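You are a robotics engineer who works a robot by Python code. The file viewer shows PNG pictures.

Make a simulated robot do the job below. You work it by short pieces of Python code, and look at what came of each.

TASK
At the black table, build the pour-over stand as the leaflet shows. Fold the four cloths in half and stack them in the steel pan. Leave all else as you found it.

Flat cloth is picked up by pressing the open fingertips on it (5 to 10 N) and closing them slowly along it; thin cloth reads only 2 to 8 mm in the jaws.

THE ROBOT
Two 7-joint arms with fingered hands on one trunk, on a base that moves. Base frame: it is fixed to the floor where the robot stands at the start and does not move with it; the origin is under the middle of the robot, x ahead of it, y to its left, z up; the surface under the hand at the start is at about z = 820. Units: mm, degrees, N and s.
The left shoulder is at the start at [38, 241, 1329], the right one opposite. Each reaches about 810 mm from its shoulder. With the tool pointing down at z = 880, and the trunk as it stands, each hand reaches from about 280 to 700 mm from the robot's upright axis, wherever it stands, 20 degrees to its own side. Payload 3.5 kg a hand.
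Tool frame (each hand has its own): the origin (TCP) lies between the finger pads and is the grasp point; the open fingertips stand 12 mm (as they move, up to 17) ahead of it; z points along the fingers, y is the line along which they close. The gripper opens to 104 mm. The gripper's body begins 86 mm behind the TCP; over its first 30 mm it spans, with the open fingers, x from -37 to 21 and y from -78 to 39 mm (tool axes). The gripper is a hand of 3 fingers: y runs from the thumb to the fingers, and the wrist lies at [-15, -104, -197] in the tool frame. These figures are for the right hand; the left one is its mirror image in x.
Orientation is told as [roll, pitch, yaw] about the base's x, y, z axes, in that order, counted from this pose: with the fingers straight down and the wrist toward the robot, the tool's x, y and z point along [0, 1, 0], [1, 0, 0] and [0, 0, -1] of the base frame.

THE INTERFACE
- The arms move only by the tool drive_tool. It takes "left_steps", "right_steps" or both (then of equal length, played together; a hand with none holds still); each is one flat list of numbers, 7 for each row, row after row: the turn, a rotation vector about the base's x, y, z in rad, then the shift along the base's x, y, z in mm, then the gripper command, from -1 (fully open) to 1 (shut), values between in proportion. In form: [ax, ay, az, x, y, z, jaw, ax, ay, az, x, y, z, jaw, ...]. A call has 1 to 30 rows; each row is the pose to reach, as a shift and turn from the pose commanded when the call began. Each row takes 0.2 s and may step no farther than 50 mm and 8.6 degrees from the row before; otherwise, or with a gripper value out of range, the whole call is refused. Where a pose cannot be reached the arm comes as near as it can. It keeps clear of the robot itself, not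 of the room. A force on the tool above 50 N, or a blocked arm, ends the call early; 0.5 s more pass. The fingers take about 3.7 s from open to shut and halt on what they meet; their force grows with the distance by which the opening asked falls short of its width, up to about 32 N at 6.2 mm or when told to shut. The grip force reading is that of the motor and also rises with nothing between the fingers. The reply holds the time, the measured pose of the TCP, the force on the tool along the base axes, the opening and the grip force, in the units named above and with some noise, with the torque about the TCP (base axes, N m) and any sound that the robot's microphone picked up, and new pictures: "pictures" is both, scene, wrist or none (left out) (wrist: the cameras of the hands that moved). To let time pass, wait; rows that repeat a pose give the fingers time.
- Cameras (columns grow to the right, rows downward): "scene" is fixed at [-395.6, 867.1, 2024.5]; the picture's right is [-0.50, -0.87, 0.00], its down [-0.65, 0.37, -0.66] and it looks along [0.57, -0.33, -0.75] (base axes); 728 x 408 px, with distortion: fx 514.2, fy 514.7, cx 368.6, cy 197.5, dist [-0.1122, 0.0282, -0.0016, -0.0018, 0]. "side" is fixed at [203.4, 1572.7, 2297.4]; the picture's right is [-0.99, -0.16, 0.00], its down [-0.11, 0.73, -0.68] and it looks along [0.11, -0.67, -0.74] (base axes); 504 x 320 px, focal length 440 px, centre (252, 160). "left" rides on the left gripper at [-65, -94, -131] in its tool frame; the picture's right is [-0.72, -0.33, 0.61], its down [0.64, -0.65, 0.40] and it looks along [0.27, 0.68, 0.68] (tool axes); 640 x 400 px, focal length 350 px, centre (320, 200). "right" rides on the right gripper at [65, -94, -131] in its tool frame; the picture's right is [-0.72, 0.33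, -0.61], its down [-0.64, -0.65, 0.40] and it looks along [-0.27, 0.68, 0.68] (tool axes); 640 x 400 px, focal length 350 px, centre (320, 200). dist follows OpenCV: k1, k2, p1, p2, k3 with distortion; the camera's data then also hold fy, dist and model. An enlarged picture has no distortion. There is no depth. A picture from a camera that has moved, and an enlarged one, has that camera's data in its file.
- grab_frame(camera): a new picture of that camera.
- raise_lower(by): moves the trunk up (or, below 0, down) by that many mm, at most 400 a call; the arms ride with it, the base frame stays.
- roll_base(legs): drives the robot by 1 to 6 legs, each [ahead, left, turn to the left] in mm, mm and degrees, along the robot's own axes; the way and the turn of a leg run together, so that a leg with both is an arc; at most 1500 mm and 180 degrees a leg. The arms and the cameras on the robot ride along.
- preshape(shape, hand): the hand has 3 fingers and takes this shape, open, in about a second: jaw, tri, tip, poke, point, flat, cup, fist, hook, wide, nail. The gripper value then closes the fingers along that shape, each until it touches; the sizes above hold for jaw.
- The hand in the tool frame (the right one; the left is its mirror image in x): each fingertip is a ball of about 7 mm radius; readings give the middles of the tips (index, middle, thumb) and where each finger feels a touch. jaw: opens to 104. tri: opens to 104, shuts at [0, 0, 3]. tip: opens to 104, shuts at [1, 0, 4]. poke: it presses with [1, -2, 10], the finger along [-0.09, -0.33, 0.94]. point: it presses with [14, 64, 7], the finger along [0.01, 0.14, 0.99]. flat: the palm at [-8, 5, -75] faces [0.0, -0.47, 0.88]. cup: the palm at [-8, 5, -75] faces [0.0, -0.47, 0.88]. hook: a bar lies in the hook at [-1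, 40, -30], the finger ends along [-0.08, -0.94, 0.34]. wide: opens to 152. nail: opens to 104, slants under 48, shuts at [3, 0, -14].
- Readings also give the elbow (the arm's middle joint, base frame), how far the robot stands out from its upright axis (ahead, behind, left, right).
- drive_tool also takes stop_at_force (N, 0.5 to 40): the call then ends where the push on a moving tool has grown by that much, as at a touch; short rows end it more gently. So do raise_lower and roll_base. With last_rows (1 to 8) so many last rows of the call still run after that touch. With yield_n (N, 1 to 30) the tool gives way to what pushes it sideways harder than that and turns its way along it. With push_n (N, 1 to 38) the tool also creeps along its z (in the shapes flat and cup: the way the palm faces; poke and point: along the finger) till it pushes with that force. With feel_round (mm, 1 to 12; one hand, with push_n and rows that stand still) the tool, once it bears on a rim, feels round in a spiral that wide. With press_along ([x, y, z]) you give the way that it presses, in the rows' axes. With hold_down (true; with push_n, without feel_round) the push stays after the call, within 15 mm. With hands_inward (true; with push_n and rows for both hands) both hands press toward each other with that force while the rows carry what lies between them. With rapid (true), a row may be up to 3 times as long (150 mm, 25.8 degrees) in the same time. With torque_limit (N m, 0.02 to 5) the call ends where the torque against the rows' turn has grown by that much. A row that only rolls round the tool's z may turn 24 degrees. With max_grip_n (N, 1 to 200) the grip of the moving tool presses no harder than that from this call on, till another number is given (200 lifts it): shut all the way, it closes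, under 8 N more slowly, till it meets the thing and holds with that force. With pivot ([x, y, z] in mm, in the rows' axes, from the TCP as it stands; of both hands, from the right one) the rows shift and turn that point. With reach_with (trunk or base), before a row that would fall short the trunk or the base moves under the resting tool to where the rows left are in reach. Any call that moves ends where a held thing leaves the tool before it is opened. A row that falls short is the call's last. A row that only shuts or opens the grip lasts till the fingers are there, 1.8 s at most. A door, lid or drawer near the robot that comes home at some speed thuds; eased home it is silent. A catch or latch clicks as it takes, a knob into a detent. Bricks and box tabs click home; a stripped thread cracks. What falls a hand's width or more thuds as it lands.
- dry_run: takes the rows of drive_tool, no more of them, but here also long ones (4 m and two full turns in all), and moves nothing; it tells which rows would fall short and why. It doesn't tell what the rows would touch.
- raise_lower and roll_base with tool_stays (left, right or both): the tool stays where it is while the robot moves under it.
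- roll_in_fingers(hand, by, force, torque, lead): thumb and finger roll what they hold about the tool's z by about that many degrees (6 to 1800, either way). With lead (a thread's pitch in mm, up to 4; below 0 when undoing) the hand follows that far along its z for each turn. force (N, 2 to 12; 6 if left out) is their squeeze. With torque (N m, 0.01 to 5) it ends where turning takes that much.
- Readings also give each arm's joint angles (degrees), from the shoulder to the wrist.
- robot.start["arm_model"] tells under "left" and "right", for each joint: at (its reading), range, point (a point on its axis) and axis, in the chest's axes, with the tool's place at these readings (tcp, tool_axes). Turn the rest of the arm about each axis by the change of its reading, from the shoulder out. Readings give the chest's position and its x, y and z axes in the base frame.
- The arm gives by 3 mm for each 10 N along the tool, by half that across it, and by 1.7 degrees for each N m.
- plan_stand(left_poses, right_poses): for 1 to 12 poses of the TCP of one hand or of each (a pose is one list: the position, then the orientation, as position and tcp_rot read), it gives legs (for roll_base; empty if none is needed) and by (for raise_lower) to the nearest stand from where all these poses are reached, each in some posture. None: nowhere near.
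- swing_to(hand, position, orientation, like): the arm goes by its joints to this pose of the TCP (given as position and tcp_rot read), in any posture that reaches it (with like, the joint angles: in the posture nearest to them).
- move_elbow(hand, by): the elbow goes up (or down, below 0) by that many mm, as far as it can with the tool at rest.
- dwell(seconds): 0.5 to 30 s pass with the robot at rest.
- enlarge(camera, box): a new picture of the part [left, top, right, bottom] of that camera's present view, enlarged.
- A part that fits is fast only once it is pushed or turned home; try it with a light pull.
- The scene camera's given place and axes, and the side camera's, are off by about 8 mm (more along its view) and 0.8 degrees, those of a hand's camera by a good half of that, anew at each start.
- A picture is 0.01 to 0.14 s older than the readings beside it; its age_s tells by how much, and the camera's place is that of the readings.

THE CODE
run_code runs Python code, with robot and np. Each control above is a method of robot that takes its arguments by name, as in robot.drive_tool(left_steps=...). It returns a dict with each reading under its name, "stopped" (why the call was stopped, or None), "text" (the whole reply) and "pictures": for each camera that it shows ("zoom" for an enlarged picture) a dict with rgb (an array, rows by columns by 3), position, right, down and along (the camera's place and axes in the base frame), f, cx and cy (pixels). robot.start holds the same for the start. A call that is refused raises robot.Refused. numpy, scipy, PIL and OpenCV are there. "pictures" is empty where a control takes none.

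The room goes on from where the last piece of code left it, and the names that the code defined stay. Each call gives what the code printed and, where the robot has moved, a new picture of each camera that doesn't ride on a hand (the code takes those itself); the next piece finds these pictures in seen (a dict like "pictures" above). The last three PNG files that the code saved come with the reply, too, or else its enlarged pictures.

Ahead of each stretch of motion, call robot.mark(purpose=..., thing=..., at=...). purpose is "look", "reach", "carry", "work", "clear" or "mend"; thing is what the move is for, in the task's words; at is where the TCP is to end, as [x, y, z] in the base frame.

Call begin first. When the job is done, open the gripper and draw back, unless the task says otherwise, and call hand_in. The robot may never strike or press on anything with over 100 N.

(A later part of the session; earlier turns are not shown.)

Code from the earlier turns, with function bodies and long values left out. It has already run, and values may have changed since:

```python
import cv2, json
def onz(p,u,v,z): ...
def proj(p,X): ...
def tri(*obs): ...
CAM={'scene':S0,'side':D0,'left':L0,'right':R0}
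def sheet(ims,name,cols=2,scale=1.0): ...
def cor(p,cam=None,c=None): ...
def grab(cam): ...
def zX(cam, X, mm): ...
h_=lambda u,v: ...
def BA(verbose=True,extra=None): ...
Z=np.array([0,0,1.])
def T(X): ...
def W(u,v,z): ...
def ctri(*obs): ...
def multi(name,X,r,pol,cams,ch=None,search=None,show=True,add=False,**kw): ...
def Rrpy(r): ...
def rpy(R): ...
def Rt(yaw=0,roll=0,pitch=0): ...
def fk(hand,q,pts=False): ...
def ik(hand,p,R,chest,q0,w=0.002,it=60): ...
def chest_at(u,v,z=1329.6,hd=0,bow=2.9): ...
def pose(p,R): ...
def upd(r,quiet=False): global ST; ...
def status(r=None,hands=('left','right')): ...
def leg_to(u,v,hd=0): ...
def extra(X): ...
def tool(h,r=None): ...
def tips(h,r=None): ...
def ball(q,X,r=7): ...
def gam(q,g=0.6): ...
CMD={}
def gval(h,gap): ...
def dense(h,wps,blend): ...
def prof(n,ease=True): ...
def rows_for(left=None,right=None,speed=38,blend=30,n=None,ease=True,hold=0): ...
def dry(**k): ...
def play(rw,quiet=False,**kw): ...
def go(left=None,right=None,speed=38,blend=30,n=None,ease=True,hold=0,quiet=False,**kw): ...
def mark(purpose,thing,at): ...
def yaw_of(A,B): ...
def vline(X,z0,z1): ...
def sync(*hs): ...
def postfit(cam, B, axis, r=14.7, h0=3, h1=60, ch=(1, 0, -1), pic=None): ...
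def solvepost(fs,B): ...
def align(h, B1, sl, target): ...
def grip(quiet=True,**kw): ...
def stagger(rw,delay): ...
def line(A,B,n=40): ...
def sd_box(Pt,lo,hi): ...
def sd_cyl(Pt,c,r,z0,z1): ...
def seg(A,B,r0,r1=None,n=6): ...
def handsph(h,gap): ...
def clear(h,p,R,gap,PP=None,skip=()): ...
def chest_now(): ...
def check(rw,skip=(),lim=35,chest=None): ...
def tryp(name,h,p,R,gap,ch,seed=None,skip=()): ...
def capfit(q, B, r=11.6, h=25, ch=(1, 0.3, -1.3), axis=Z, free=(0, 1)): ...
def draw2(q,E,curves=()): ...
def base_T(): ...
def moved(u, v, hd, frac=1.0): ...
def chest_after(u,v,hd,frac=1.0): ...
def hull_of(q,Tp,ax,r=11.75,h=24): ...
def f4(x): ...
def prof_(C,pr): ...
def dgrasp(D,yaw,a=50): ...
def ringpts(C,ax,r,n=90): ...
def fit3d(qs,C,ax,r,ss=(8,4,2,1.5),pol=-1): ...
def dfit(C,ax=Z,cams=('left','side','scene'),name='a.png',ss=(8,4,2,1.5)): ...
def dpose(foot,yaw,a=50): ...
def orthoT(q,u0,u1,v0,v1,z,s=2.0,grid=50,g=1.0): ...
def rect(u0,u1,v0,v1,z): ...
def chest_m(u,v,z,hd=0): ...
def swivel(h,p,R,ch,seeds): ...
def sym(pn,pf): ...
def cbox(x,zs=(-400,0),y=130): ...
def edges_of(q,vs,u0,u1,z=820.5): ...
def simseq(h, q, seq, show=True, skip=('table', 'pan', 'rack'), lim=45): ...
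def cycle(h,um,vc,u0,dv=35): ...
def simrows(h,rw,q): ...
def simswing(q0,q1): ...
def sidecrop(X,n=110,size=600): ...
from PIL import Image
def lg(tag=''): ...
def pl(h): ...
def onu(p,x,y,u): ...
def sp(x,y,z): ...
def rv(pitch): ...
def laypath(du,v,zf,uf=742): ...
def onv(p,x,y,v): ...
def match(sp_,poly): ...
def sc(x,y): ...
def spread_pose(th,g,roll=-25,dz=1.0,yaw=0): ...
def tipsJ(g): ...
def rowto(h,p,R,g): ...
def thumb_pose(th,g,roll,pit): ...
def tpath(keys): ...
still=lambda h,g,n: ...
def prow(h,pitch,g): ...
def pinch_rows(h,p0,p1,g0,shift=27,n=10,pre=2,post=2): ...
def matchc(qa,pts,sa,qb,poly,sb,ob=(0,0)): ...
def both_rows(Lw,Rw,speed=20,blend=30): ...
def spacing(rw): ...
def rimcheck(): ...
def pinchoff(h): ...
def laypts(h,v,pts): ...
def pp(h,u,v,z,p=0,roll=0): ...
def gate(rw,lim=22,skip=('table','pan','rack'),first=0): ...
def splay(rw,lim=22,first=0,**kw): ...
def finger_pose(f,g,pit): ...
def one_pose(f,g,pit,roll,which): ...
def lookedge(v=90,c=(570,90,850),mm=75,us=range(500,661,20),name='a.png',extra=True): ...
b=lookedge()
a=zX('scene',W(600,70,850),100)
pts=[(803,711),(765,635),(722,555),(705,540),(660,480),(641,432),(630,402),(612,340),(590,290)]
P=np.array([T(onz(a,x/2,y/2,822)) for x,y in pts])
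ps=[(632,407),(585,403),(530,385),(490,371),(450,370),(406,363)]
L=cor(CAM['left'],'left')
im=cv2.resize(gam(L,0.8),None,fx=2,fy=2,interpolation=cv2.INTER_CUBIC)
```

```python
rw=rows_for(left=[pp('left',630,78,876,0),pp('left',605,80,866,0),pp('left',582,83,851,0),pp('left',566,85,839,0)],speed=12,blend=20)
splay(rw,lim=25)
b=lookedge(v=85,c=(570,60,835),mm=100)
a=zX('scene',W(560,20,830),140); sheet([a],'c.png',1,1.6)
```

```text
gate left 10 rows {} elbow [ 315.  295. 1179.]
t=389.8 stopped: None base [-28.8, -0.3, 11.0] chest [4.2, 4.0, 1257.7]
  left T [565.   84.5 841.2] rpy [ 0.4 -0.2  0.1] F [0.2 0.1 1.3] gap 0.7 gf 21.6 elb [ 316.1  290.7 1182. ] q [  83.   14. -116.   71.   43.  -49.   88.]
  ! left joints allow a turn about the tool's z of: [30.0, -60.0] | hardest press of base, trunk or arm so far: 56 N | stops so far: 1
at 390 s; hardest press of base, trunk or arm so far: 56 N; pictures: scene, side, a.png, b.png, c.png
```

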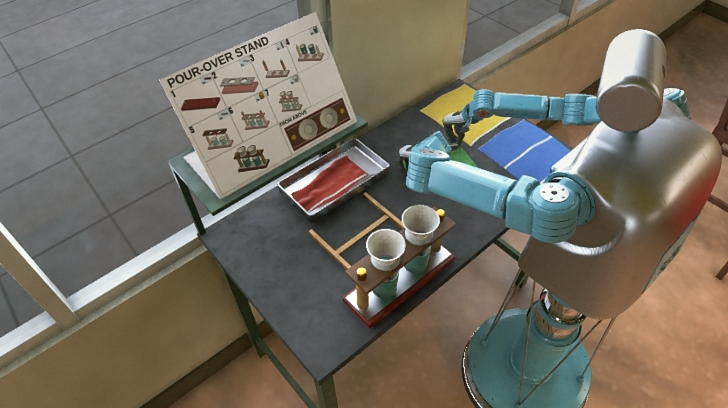

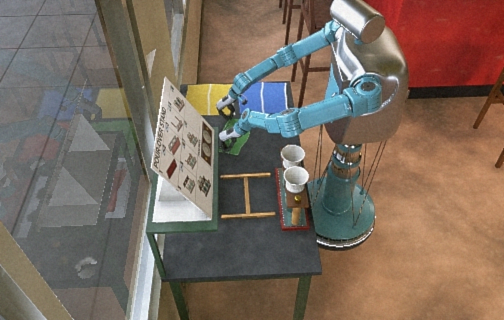

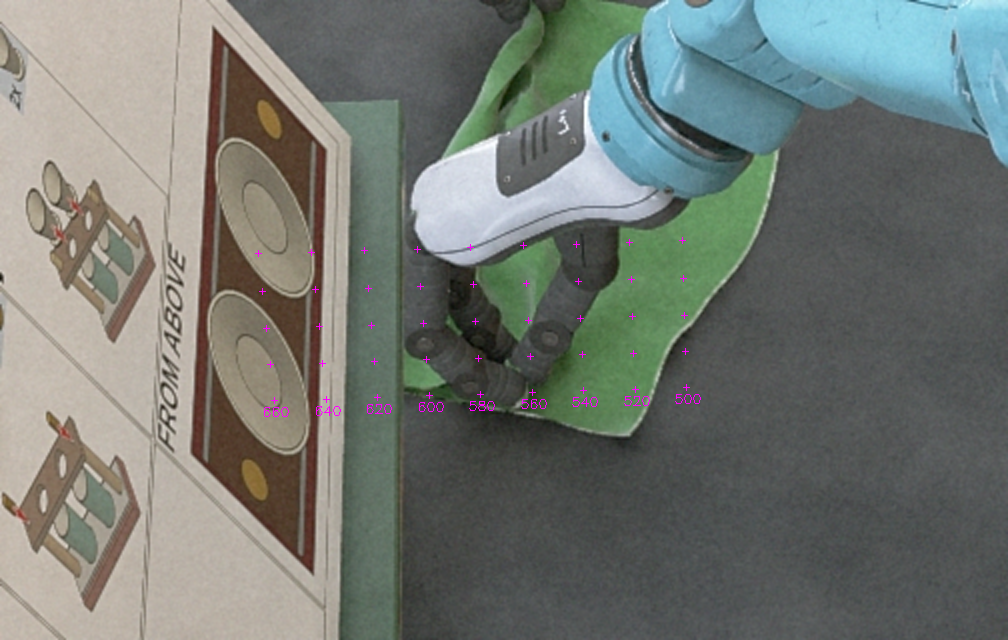

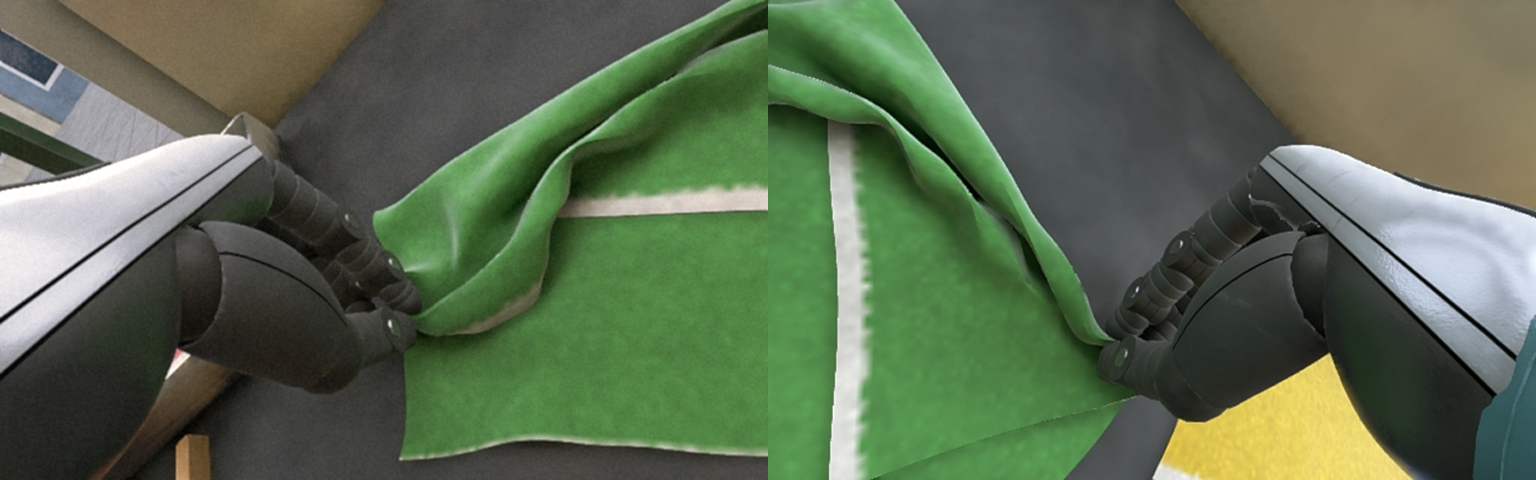

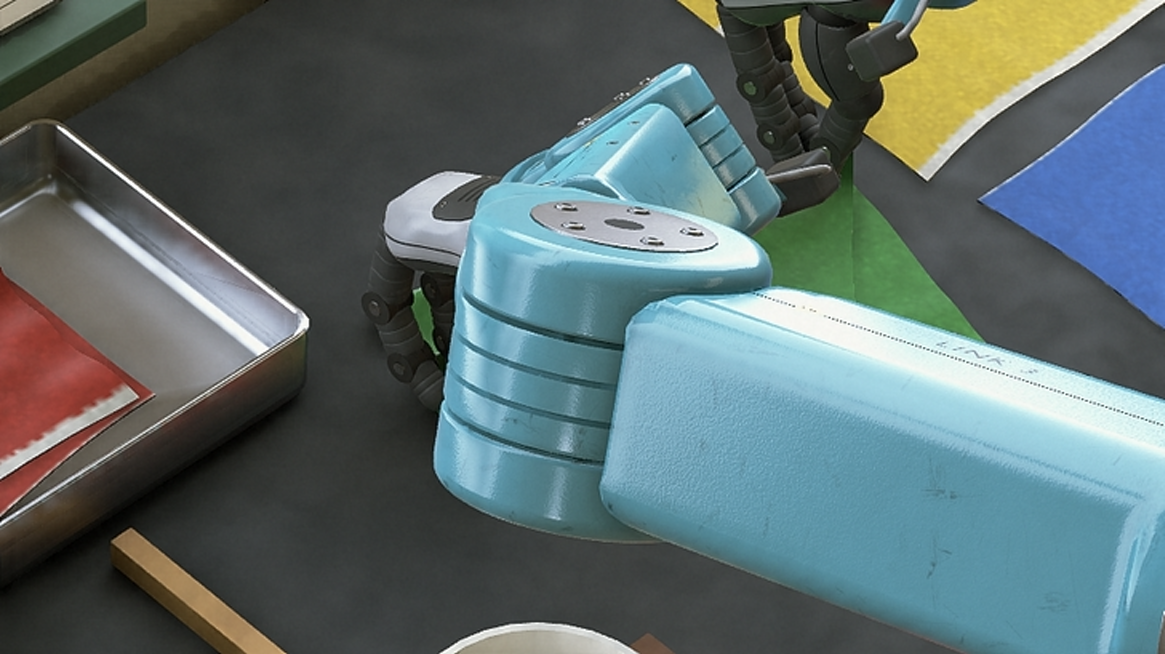

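```python
L=cor(CAM['left'],'left'); Rr=cor(CAM['right'],'right')
for z in (822,830,838):
    print(z,[T(onz(L,x/1.2,y/1.2,z)).round().tolist() for x,y in [(375,213),(420,182),(460,152),(600,78),(740,3),(400,460)]])
sheet([orthoT(L,480,700,-120,140,826,3.2),orthoT(Rr,480,700,-160,100,826,3.2)],'a.png',2,1.0)
z=zX('left',W(625,65,828),50); sheet([z],'b.png',1,2)
```

```text
822 [[640.0, 78.0, 822.0], [634.0, 48.0, 822.0], [630.0, 23.0, 822.0], [606.0, -39.0, 822.0], [588.0, -83.0, 822.0], [524.0, 115.0, 822.0]]
830 [[631.0, 75.0, 830.0], [625.0, 47.0, 830.0], [621.0, 23.0, 830.0], [598.0, -35.0, 830.0], [582.0, -78.0, 830.0], [521.0, 110.0, 830.0]]
838 [[622.0, 72.0, 838.0], [616.0, 45.0, 838.0], [613.0, 23.0, 838.0], [591.0, -32.0, 838.0], [576.0, -72.0, 838.0], [519.0, 105.0, 838.0]]
at 390 s; hardest press of base, trunk or arm so far: 56 N; pictures: a.png, b.png
```

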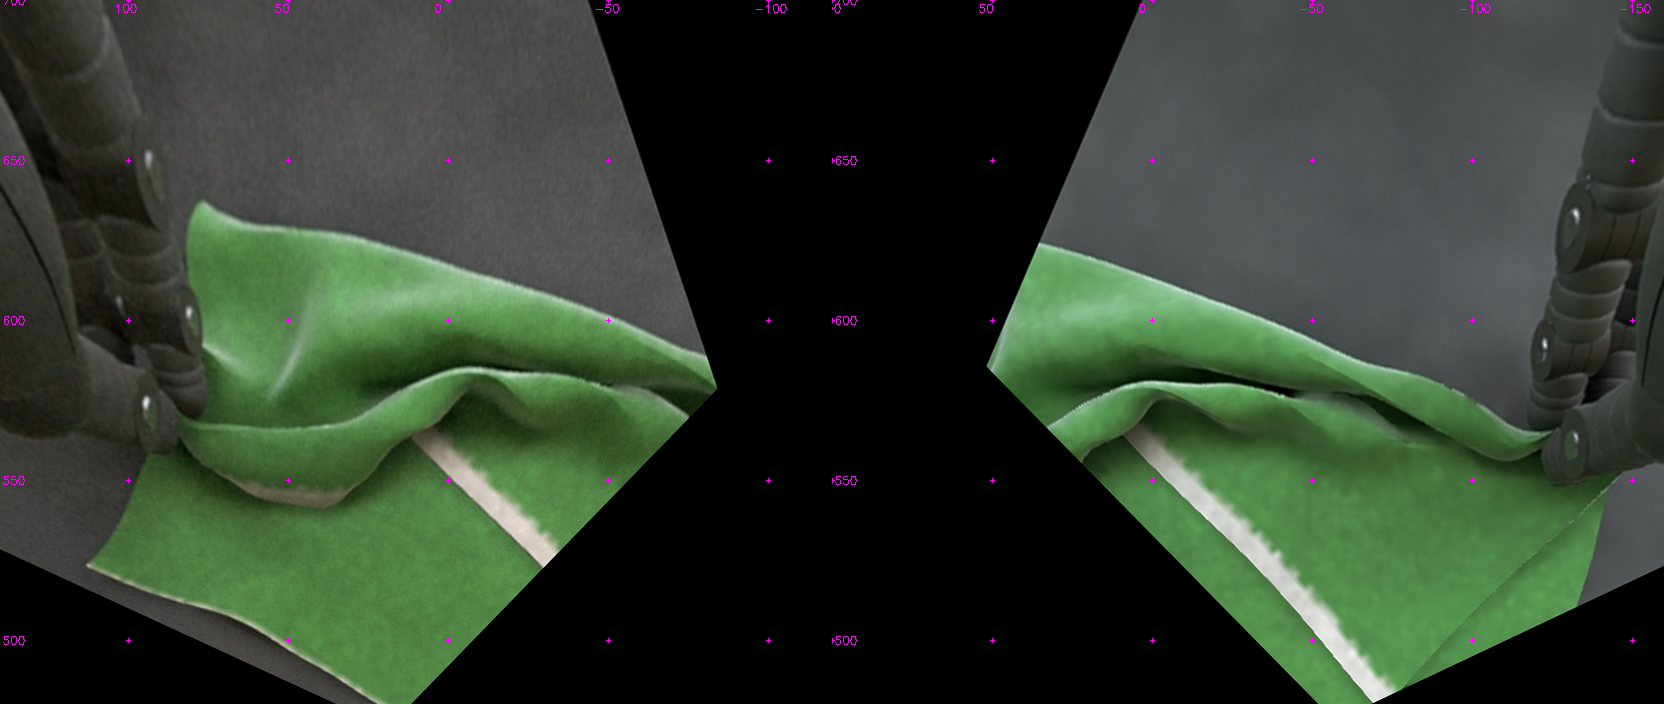

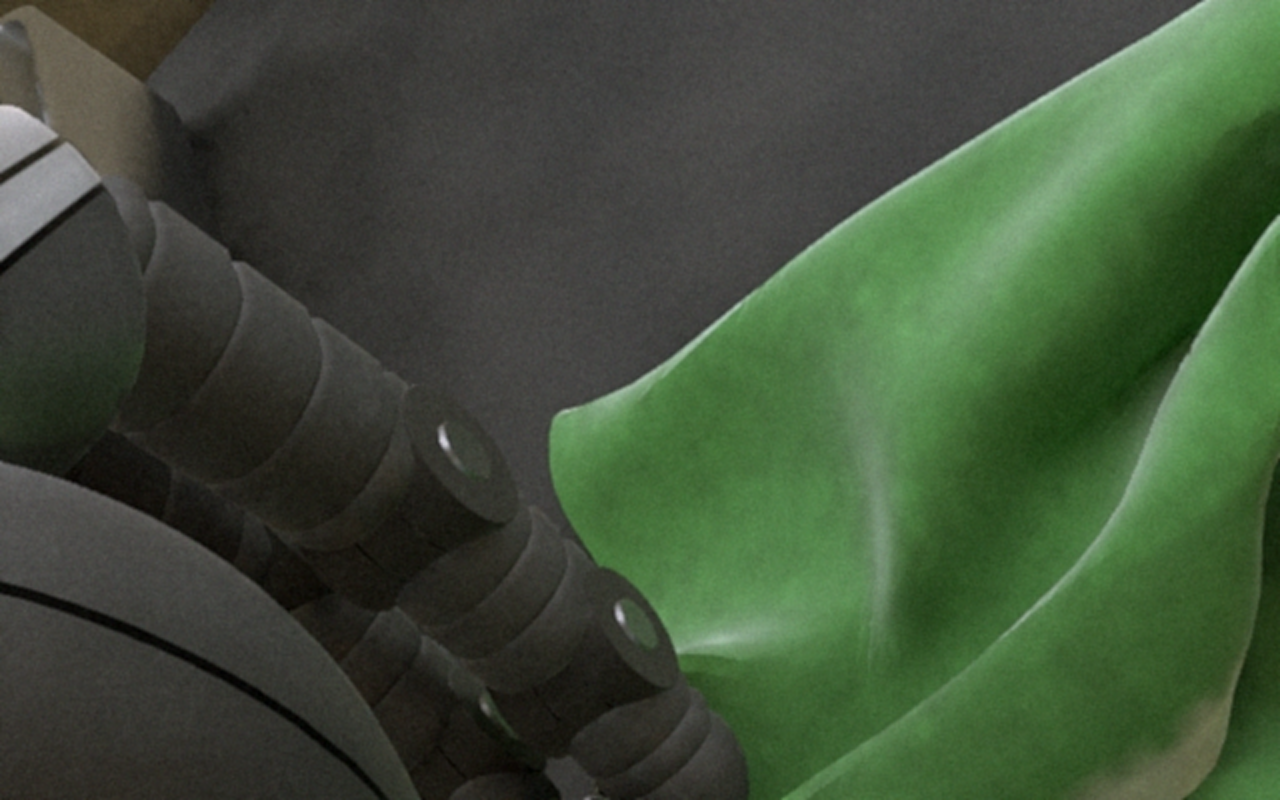

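```python
mark('mend','green cloth',W(612,50,880))
grip(left=20)
Lw=[(W(567,84,862),Rt(0,0,0),28),(W(590,70,895),Rt(0,0,0),40)]
Rw=[pp('right',562,-124,862,5),pp('right',572,-118,905,2)]
rw=both_rows(Lw,Rw,14)
splay(rw,lim=25)
b=lookedge(v=80,c=(570,20,845),mm=130)
a=zX('scene',W(580,20,840),140); sheet([a],'c.png',1,1.6)
```

```text
grip {'left': (18.7, 0.1, None)} t 391.1
gate left 7 rows {} elbow [ 324.  281. 1210.]
gate right 7 rows {} elbow [ 271. -311. 1097.]
t=392.9 stopped: None base [-28.8, -0.3, 11.0] chest [4.3, 4.2, 1256.9]
  left T [590.2  69.7 895.1] rpy [ 0.4 -0.2  0.1] F [-0.  -0.1  0.9] gap 37.1 gf 0.0 elb [ 323.9  278.9 1211. ] q [  89.   12. -114.   68.   52.  -51.   80.]
  right T [ 584.5 -117.5  906.6] rpy [-0.1  2.3 -0.1] F [-0.1 -0.8 -0.3] gap 0.0 gf 22.5 elb [ 270.9 -308.1 1096. ] q [ 60.  18. -59.  74.  28. -71.  47.]
  ! left joints allow a turn about the tool's z of: [30.0, -50.0] | right joints allow a turn about the tool's z of: [70.0, -70.0] | hardest press of base, trunk or arm so far: 56 N | stops so far: 1
at 393 s; hardest press of base, trunk or arm so far: 56 N; pictures: scene, side, a.png, b.png, c.png
```

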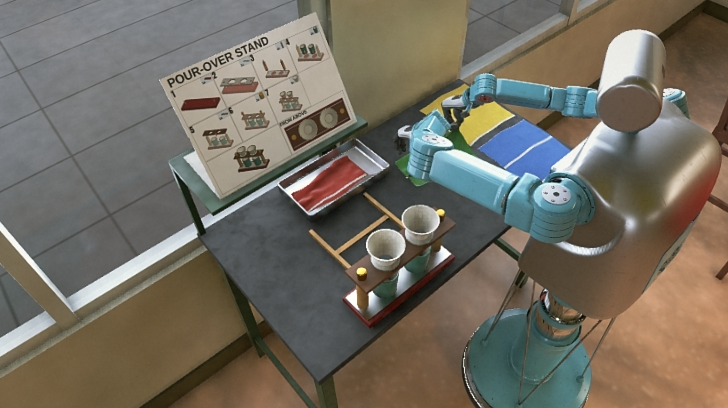

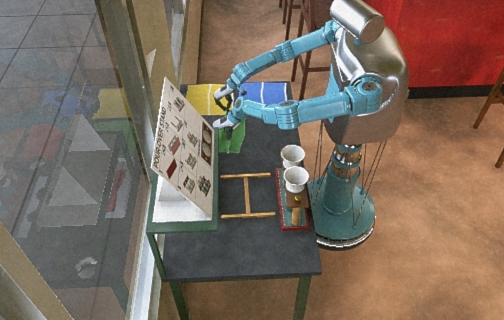

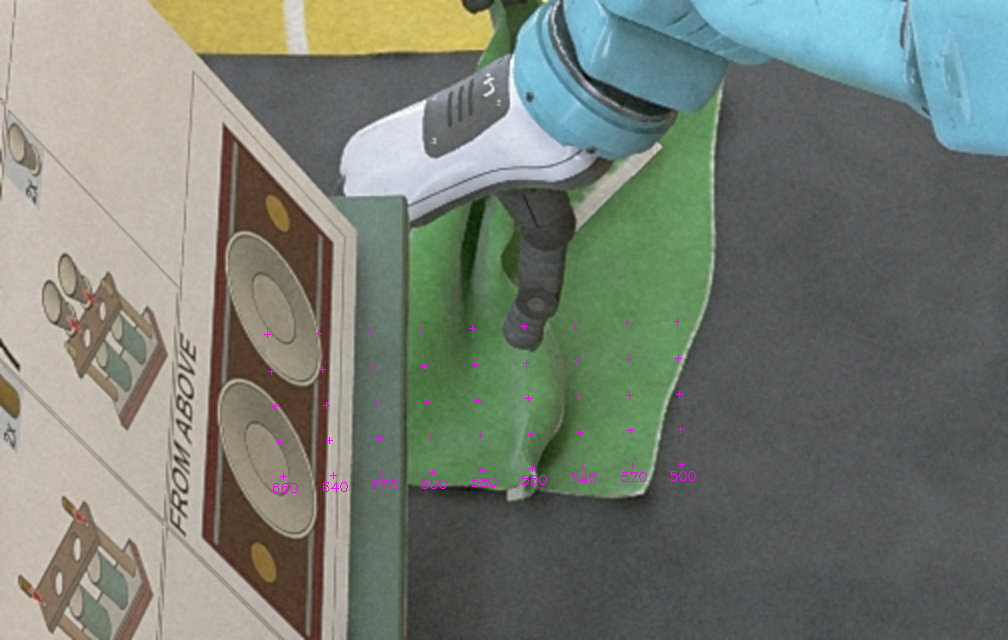

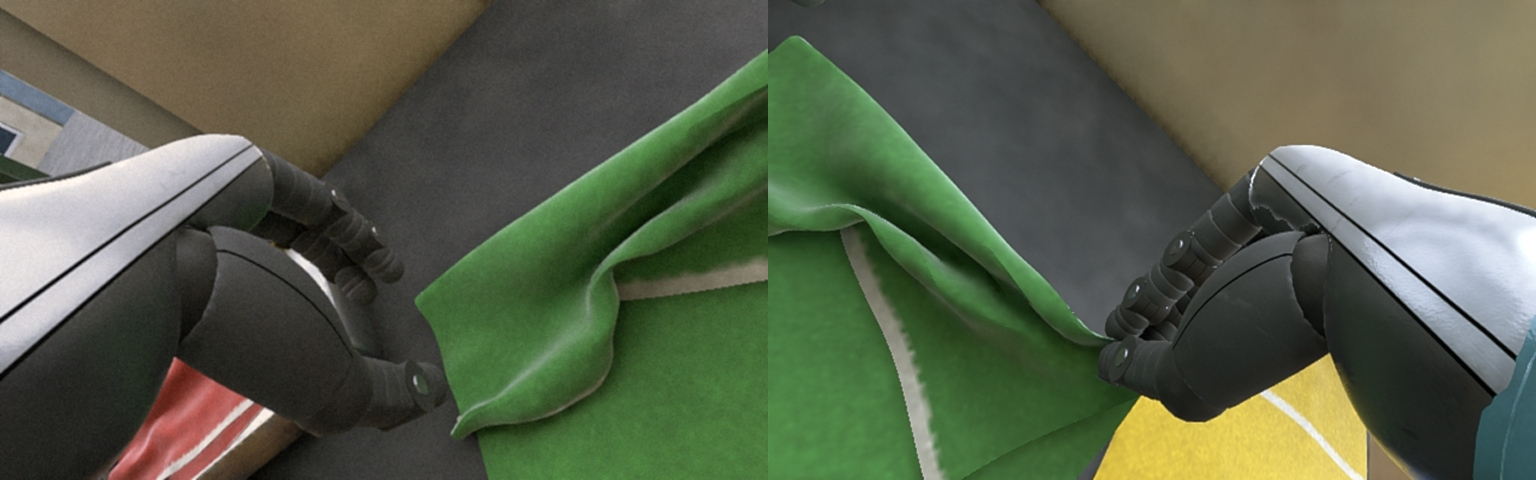

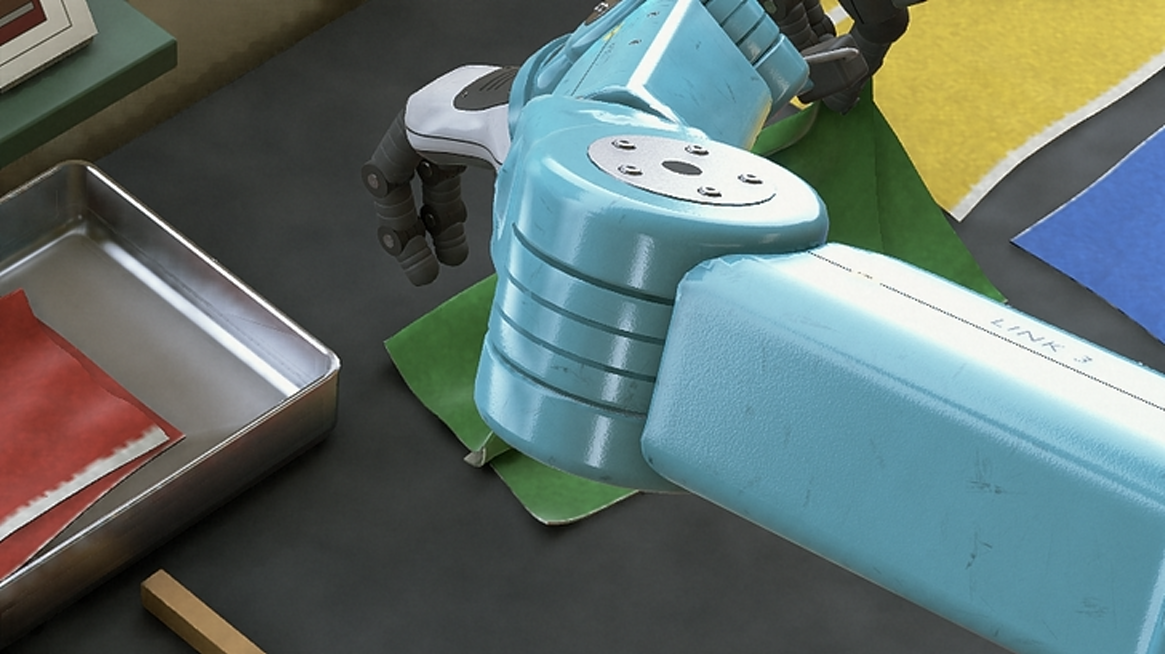

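```python
L=cor(CAM['left'],'left'); Rr=cor(CAM['right'],'right')
r_=tri((a,385/1.6,342/1.6),(L,415/1.2,300/1.2),(Rr,(795-768)/1.2,36/1.2)); print(T(r_[0]).round(1),r_[1:])
r_=tri((a,385/1.6,342/1.6),(L,415/1.2,300/1.2)); print(T(r_[0]).round(1),r_[1:])
print('bottom corner',T(onz(b,645/2,494/2,822)).round(), T(onz(a,548/1.6,524/1.6,822)).round())
# silhouette: rays of the scene picture against the left picture
im=cv2.resize(gam(L,0.8),None,fx=2,fy=2,interpolation=cv2.INTER_CUBIC)
for (x,y),col in [((420,316),(255,0,255)),((458,293),(255,255,0)),((495,273),(0,255,255))]:
    for z in range(820,871,10):
        X=onz(a,x/1.6,y/1.6,z); q=proj(L,X)*2
        cv2.drawMarker(im,(int(q[0]),int(q[1])),col,cv2.MARKER_CROSS,7,1)
        cv2.putText(im,'%d %d %d'%tuple(T(X).round()),(int(q[0])+3,int(q[1])-3),0,0.35,col,1)
Image.fromarray(im).save('a.png')
a2=zX('scene',W(615,60,835),60); sheet([a2],'b.png',1,1.6)
```

```text
[634.6  82.8 832.2] ([0.2, 0.3, 0.5],)
[634.8  82.8 832.4] ([0.1, 0.1],)
bottom corner [515.  98. 822.] [518.  98. 822.]
at 393 s; hardest press of base, trunk or arm so far: 56 N; pictures: a.png, b.png
```

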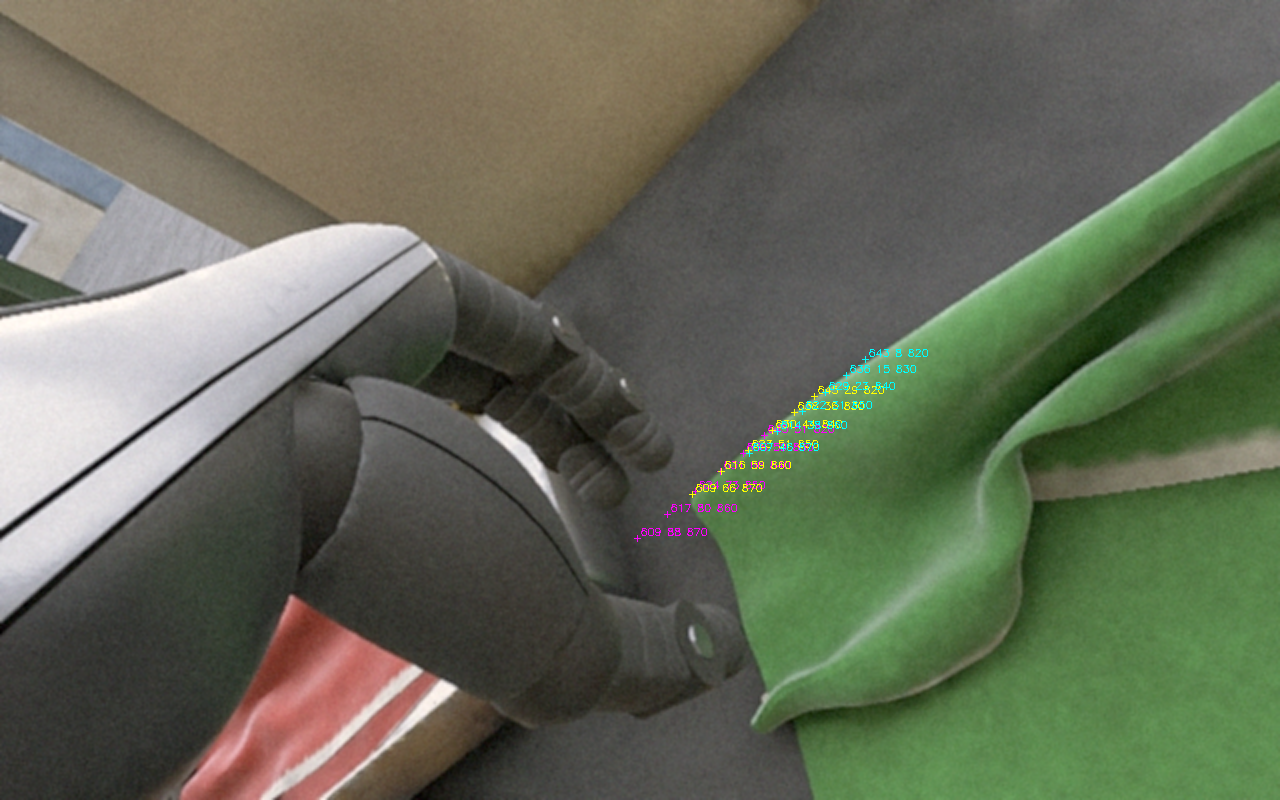

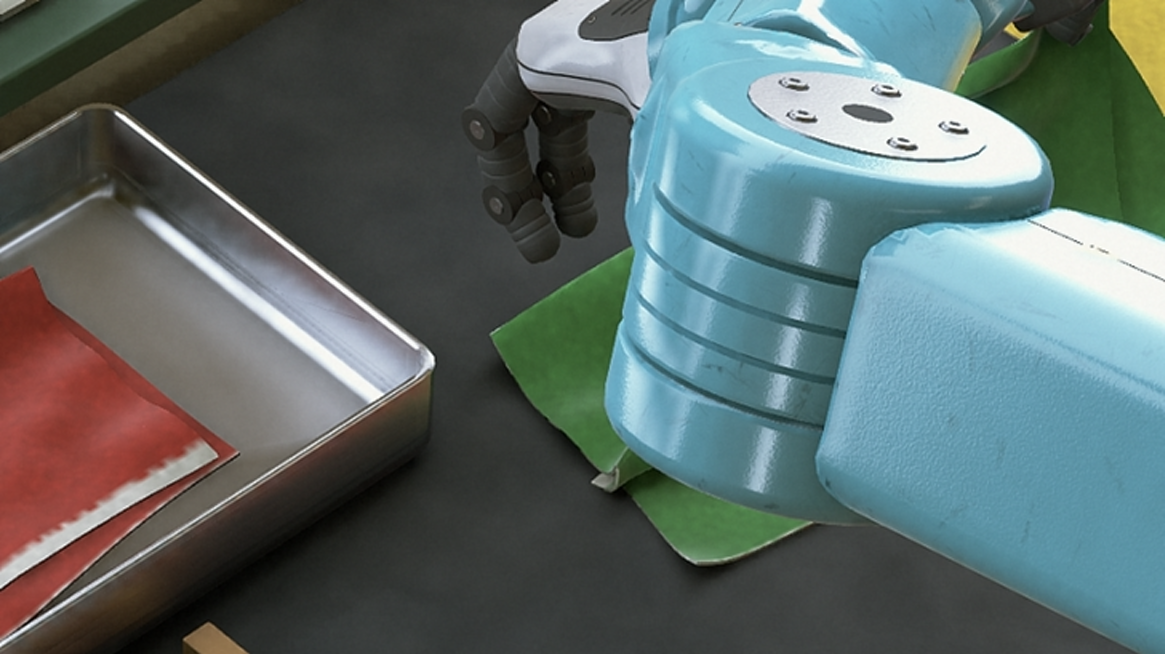

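```python
yaw=-12; R_=Rt(yaw,0,-3)
print('y axis',T(R_[:,1]).round(2))
mark('mend','green cloth',W(630,51,834.5))
rw=rows_for(left=[(W(622,55,872),R_,38),(W(630,51,850),R_,38),(W(630,51,834.5),R_,38)],speed=16,blend=16)
splay(rw,lim=25)
pl('left')
for c in ('left','right','scene'): grab(c)
sheet([zX('left',W(625,50,835),60),zX('right',W(625,50,835),60),zX('scene',W(625,55,835),60)],'a.png',2,1.2)
```

```text
y axis [ 1.  -0.2  0.1]
gate left 9 rows {} elbow [ 312.  224. 1155.]
t=395.2 stopped: None base [-28.8, -0.3, 11.0] chest [4.2, 4.1, 1257.0]
  left T [630.4  50.8 835.1] rpy [  0.2  -2.8 -12.1] F [-0.6  0.3  3.5] gap 36.4 gf 0.1 elb [ 311.8  223.2 1153. ] q [  78.    2. -112.   38.   61.  -31.   52.]
  ! left joints allow a turn about the tool's z of: [0.0, -30.0] | hardest press of base, trunk or arm so far: 56 N | stops so far: 1
left gap 36.4 gf 0.1 tips [[-5.8, 25.7, 4.1], [10.8, 27.2, 4.3], [1.1, -26.7, 3.0]] world [[654.4503506632092, 39.68600508041193, 832.2401372618997], [659.4018529307175, 55.60228347710767, 832.1715275414823], [604.6675409657233, 57.41132355676274, 830.8031461221018]] F [-0.6  0.3  3.5] tq [ 45.1 123.6  30. ]
at 395 s; hardest press of base, trunk or arm so far: 56 N; pictures: scene, side, a.png
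```

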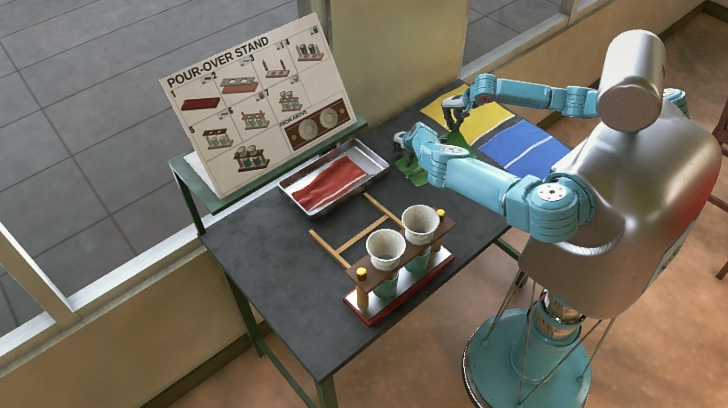

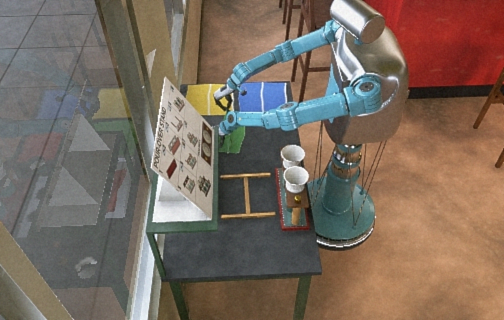

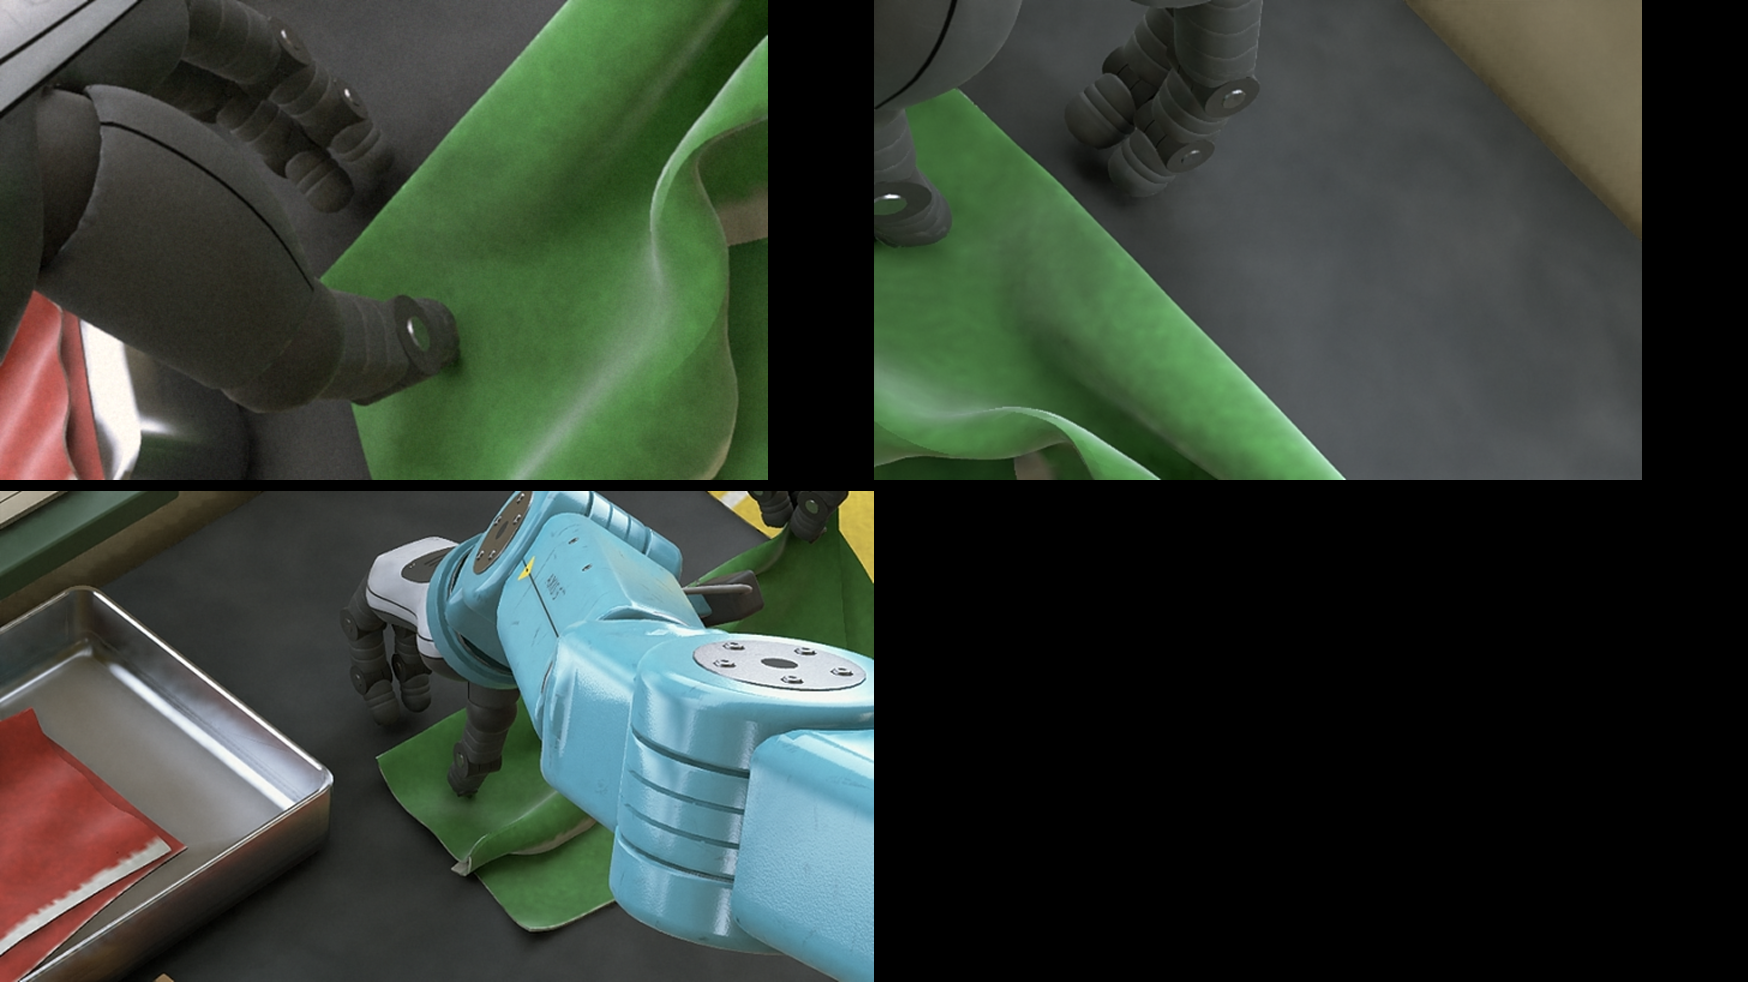

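```python
p0,R0=CMD['left']; ya=Rt(yaw,0,0)[:,1]
rows=[]
for i in range(1,8):
    t=i/7; R1=Rt(yaw,0,-3+3*min(1,i/2))
    rows.append(rowto('left',p0-ya*13*t+Z*(-0.9*min(1,i/2)),R1,0))
rows+= [rows[-1]]*2
r=splay({'left':np.array(rows)},lim=25,max_grip_n=22)
pl('left')
for c in ('left','right','scene','side'): grab(c)
sheet([zX('left',W(612,50,835),60),zX('right',W(612,50,835),60),zX('scene',W(612,55,835),60),zX('side',W(590,55,835),60)],'a.png',2,1.2)
```

```text
gate left 9 rows {} elbow [ 313.  232. 1158.]
t=397.6 stopped: None base [-28.9, -0.3, 11.0] chest [4.0, 4.1, 1257.1]
  left T [617.3  53.5 833.9] rpy [  0.3   0.  -12.1] F [-0.3 -0.5  2.7] gap 0.0 gf 22.0 elb [ 314.1  229.9 1161. ] q [  79.    3. -114.   42.   64.  -33.   53.]
  ! left joints allow a turn about the tool's z of: [10.0, -30.0] | hardest press of base, trunk or arm so far: 56 N | stops so far: 1
left gap 0.0 gf 22.0 tips [[-7.3, 4.8, 4.8], [12.1, 0.8, 3.2], [-1.1, -7.9, 4.9]] world [[620.5131550491177, 45.35090595605134, 829.061843261243], [620.6668103901271, 65.1499235582362, 830.7633990271684], [609.3950349727322, 54.075746636693324, 828.9943076077731]] F [-0.3 -0.5  2.7] tq [41.2 53.  20. ]
at 398 s; hardest press of base, trunk or arm so far: 56 N; pictures: scene, side, a.png
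```

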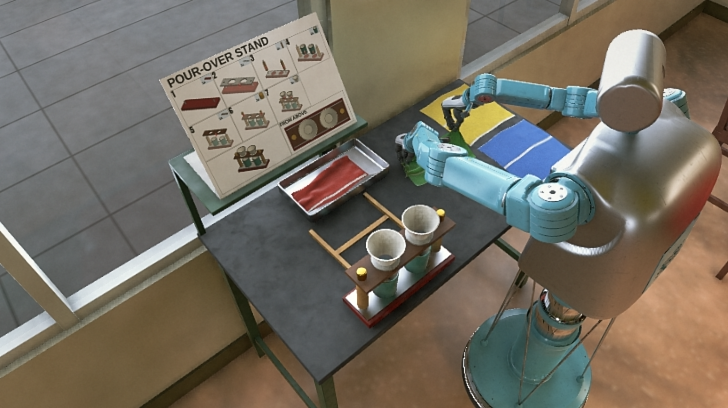

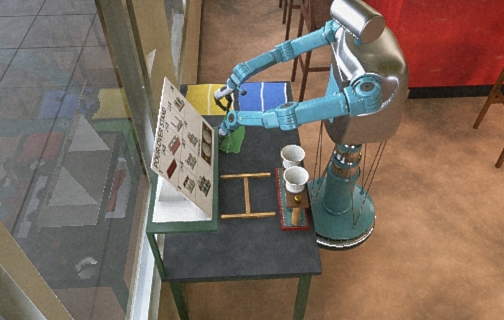

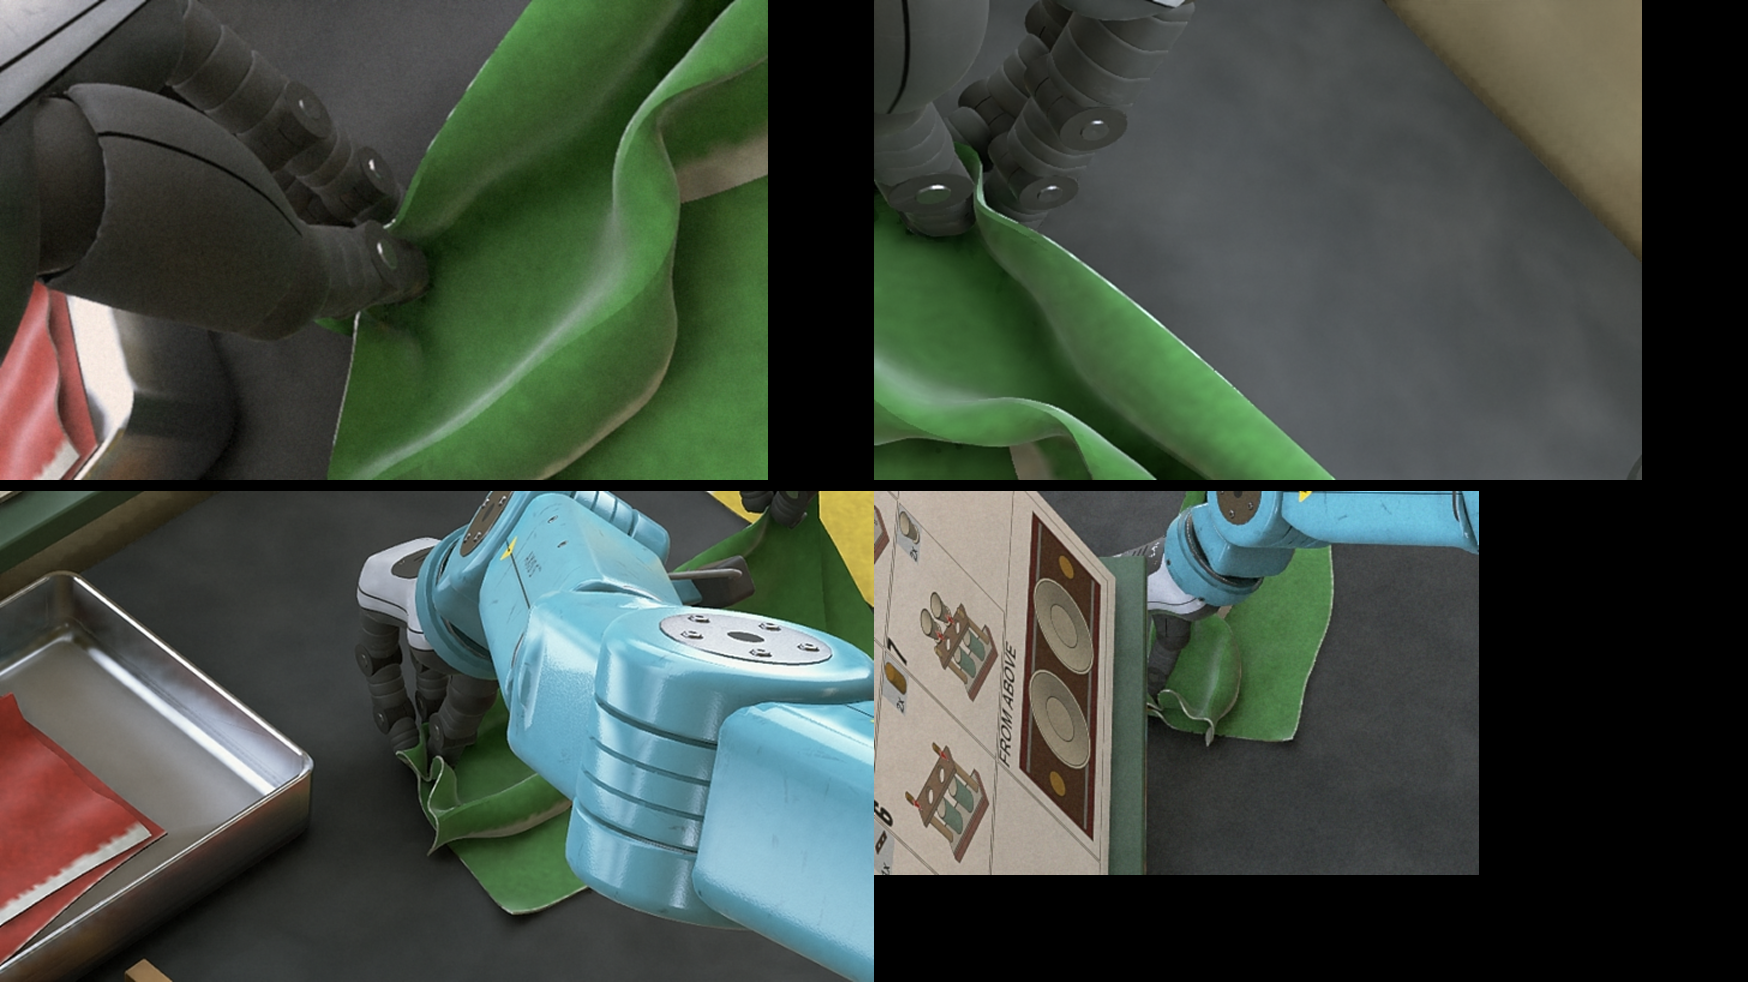

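```python
def ppy(h,u,v,z,p=0,yaw=0):
    o=pinchoff(h); R=Rt(yaw,0,p); return (W(u,v,z)-R@np.array([0,o[1],o[2]]),R,0)
mark('carry','green cloth',W(490,72,975))
Lw=[ppy('left',608,58,875,0,-10),ppy('left',572,66,945,-4,-4),ppy('left',490,74,975,-15,0)]
Rw=[ppy('right',572,-124,912,2),ppy('right',558,-123,955,-4),ppy('right',490,-116,975,-15)]
rw=both_rows(Lw,Rw,22)
print(spacing(rw))
splay(rw,lim=25)
for c in ('left','right','scene','side'): grab(c)
sheet([CAM['left'],CAM['right'],zX('scene',W(490,-20,910),150),zX('side',W(490,-20,910),150)],'a.png',2,1.2)
```

```text
[188, 186, 186, 186, 187, 188, 189, 189, 190, 190, 190, 190]
gate left 12 rows {} elbow [ 313.  342. 1259.]
gate right 12 rows {} elbow [ 227. -374. 1077.]
t=400.6 stopped: None base [-28.8, -0.3, 11.0] chest [4.4, 4.1, 1257.4]
  left T [492.1  74.1 979.8] rpy [  0.2 -14.9   0. ] F [-0.3 -0.8  1.3] gap 0.0 gf 22.0 elb [ 312.4  343.5 1255. ] q [  98.   25. -115.  113.   28.  -76.  108.]
  right T [ 501.5 -116.1  979.7] rpy [ -0.3 -14.8   0. ] F [-0.7 -0.9  0.3] gap 0.0 gf 22.0 elb [ 228.1 -374.  1079. ] q [ 52.  31. -61. 115.  10. -84.  63.]
  ! left joints allow a turn about the tool's z of: [70.0, -100.0] | right joints allow a turn about the tool's z of: [70.0, -230.0] | hardest press of base, trunk or arm so far: 56 N | stops so far: 1
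at 401 s; hardest press of base, trunk or arm so far: 56 N; pictures: scene, side, a.png
```

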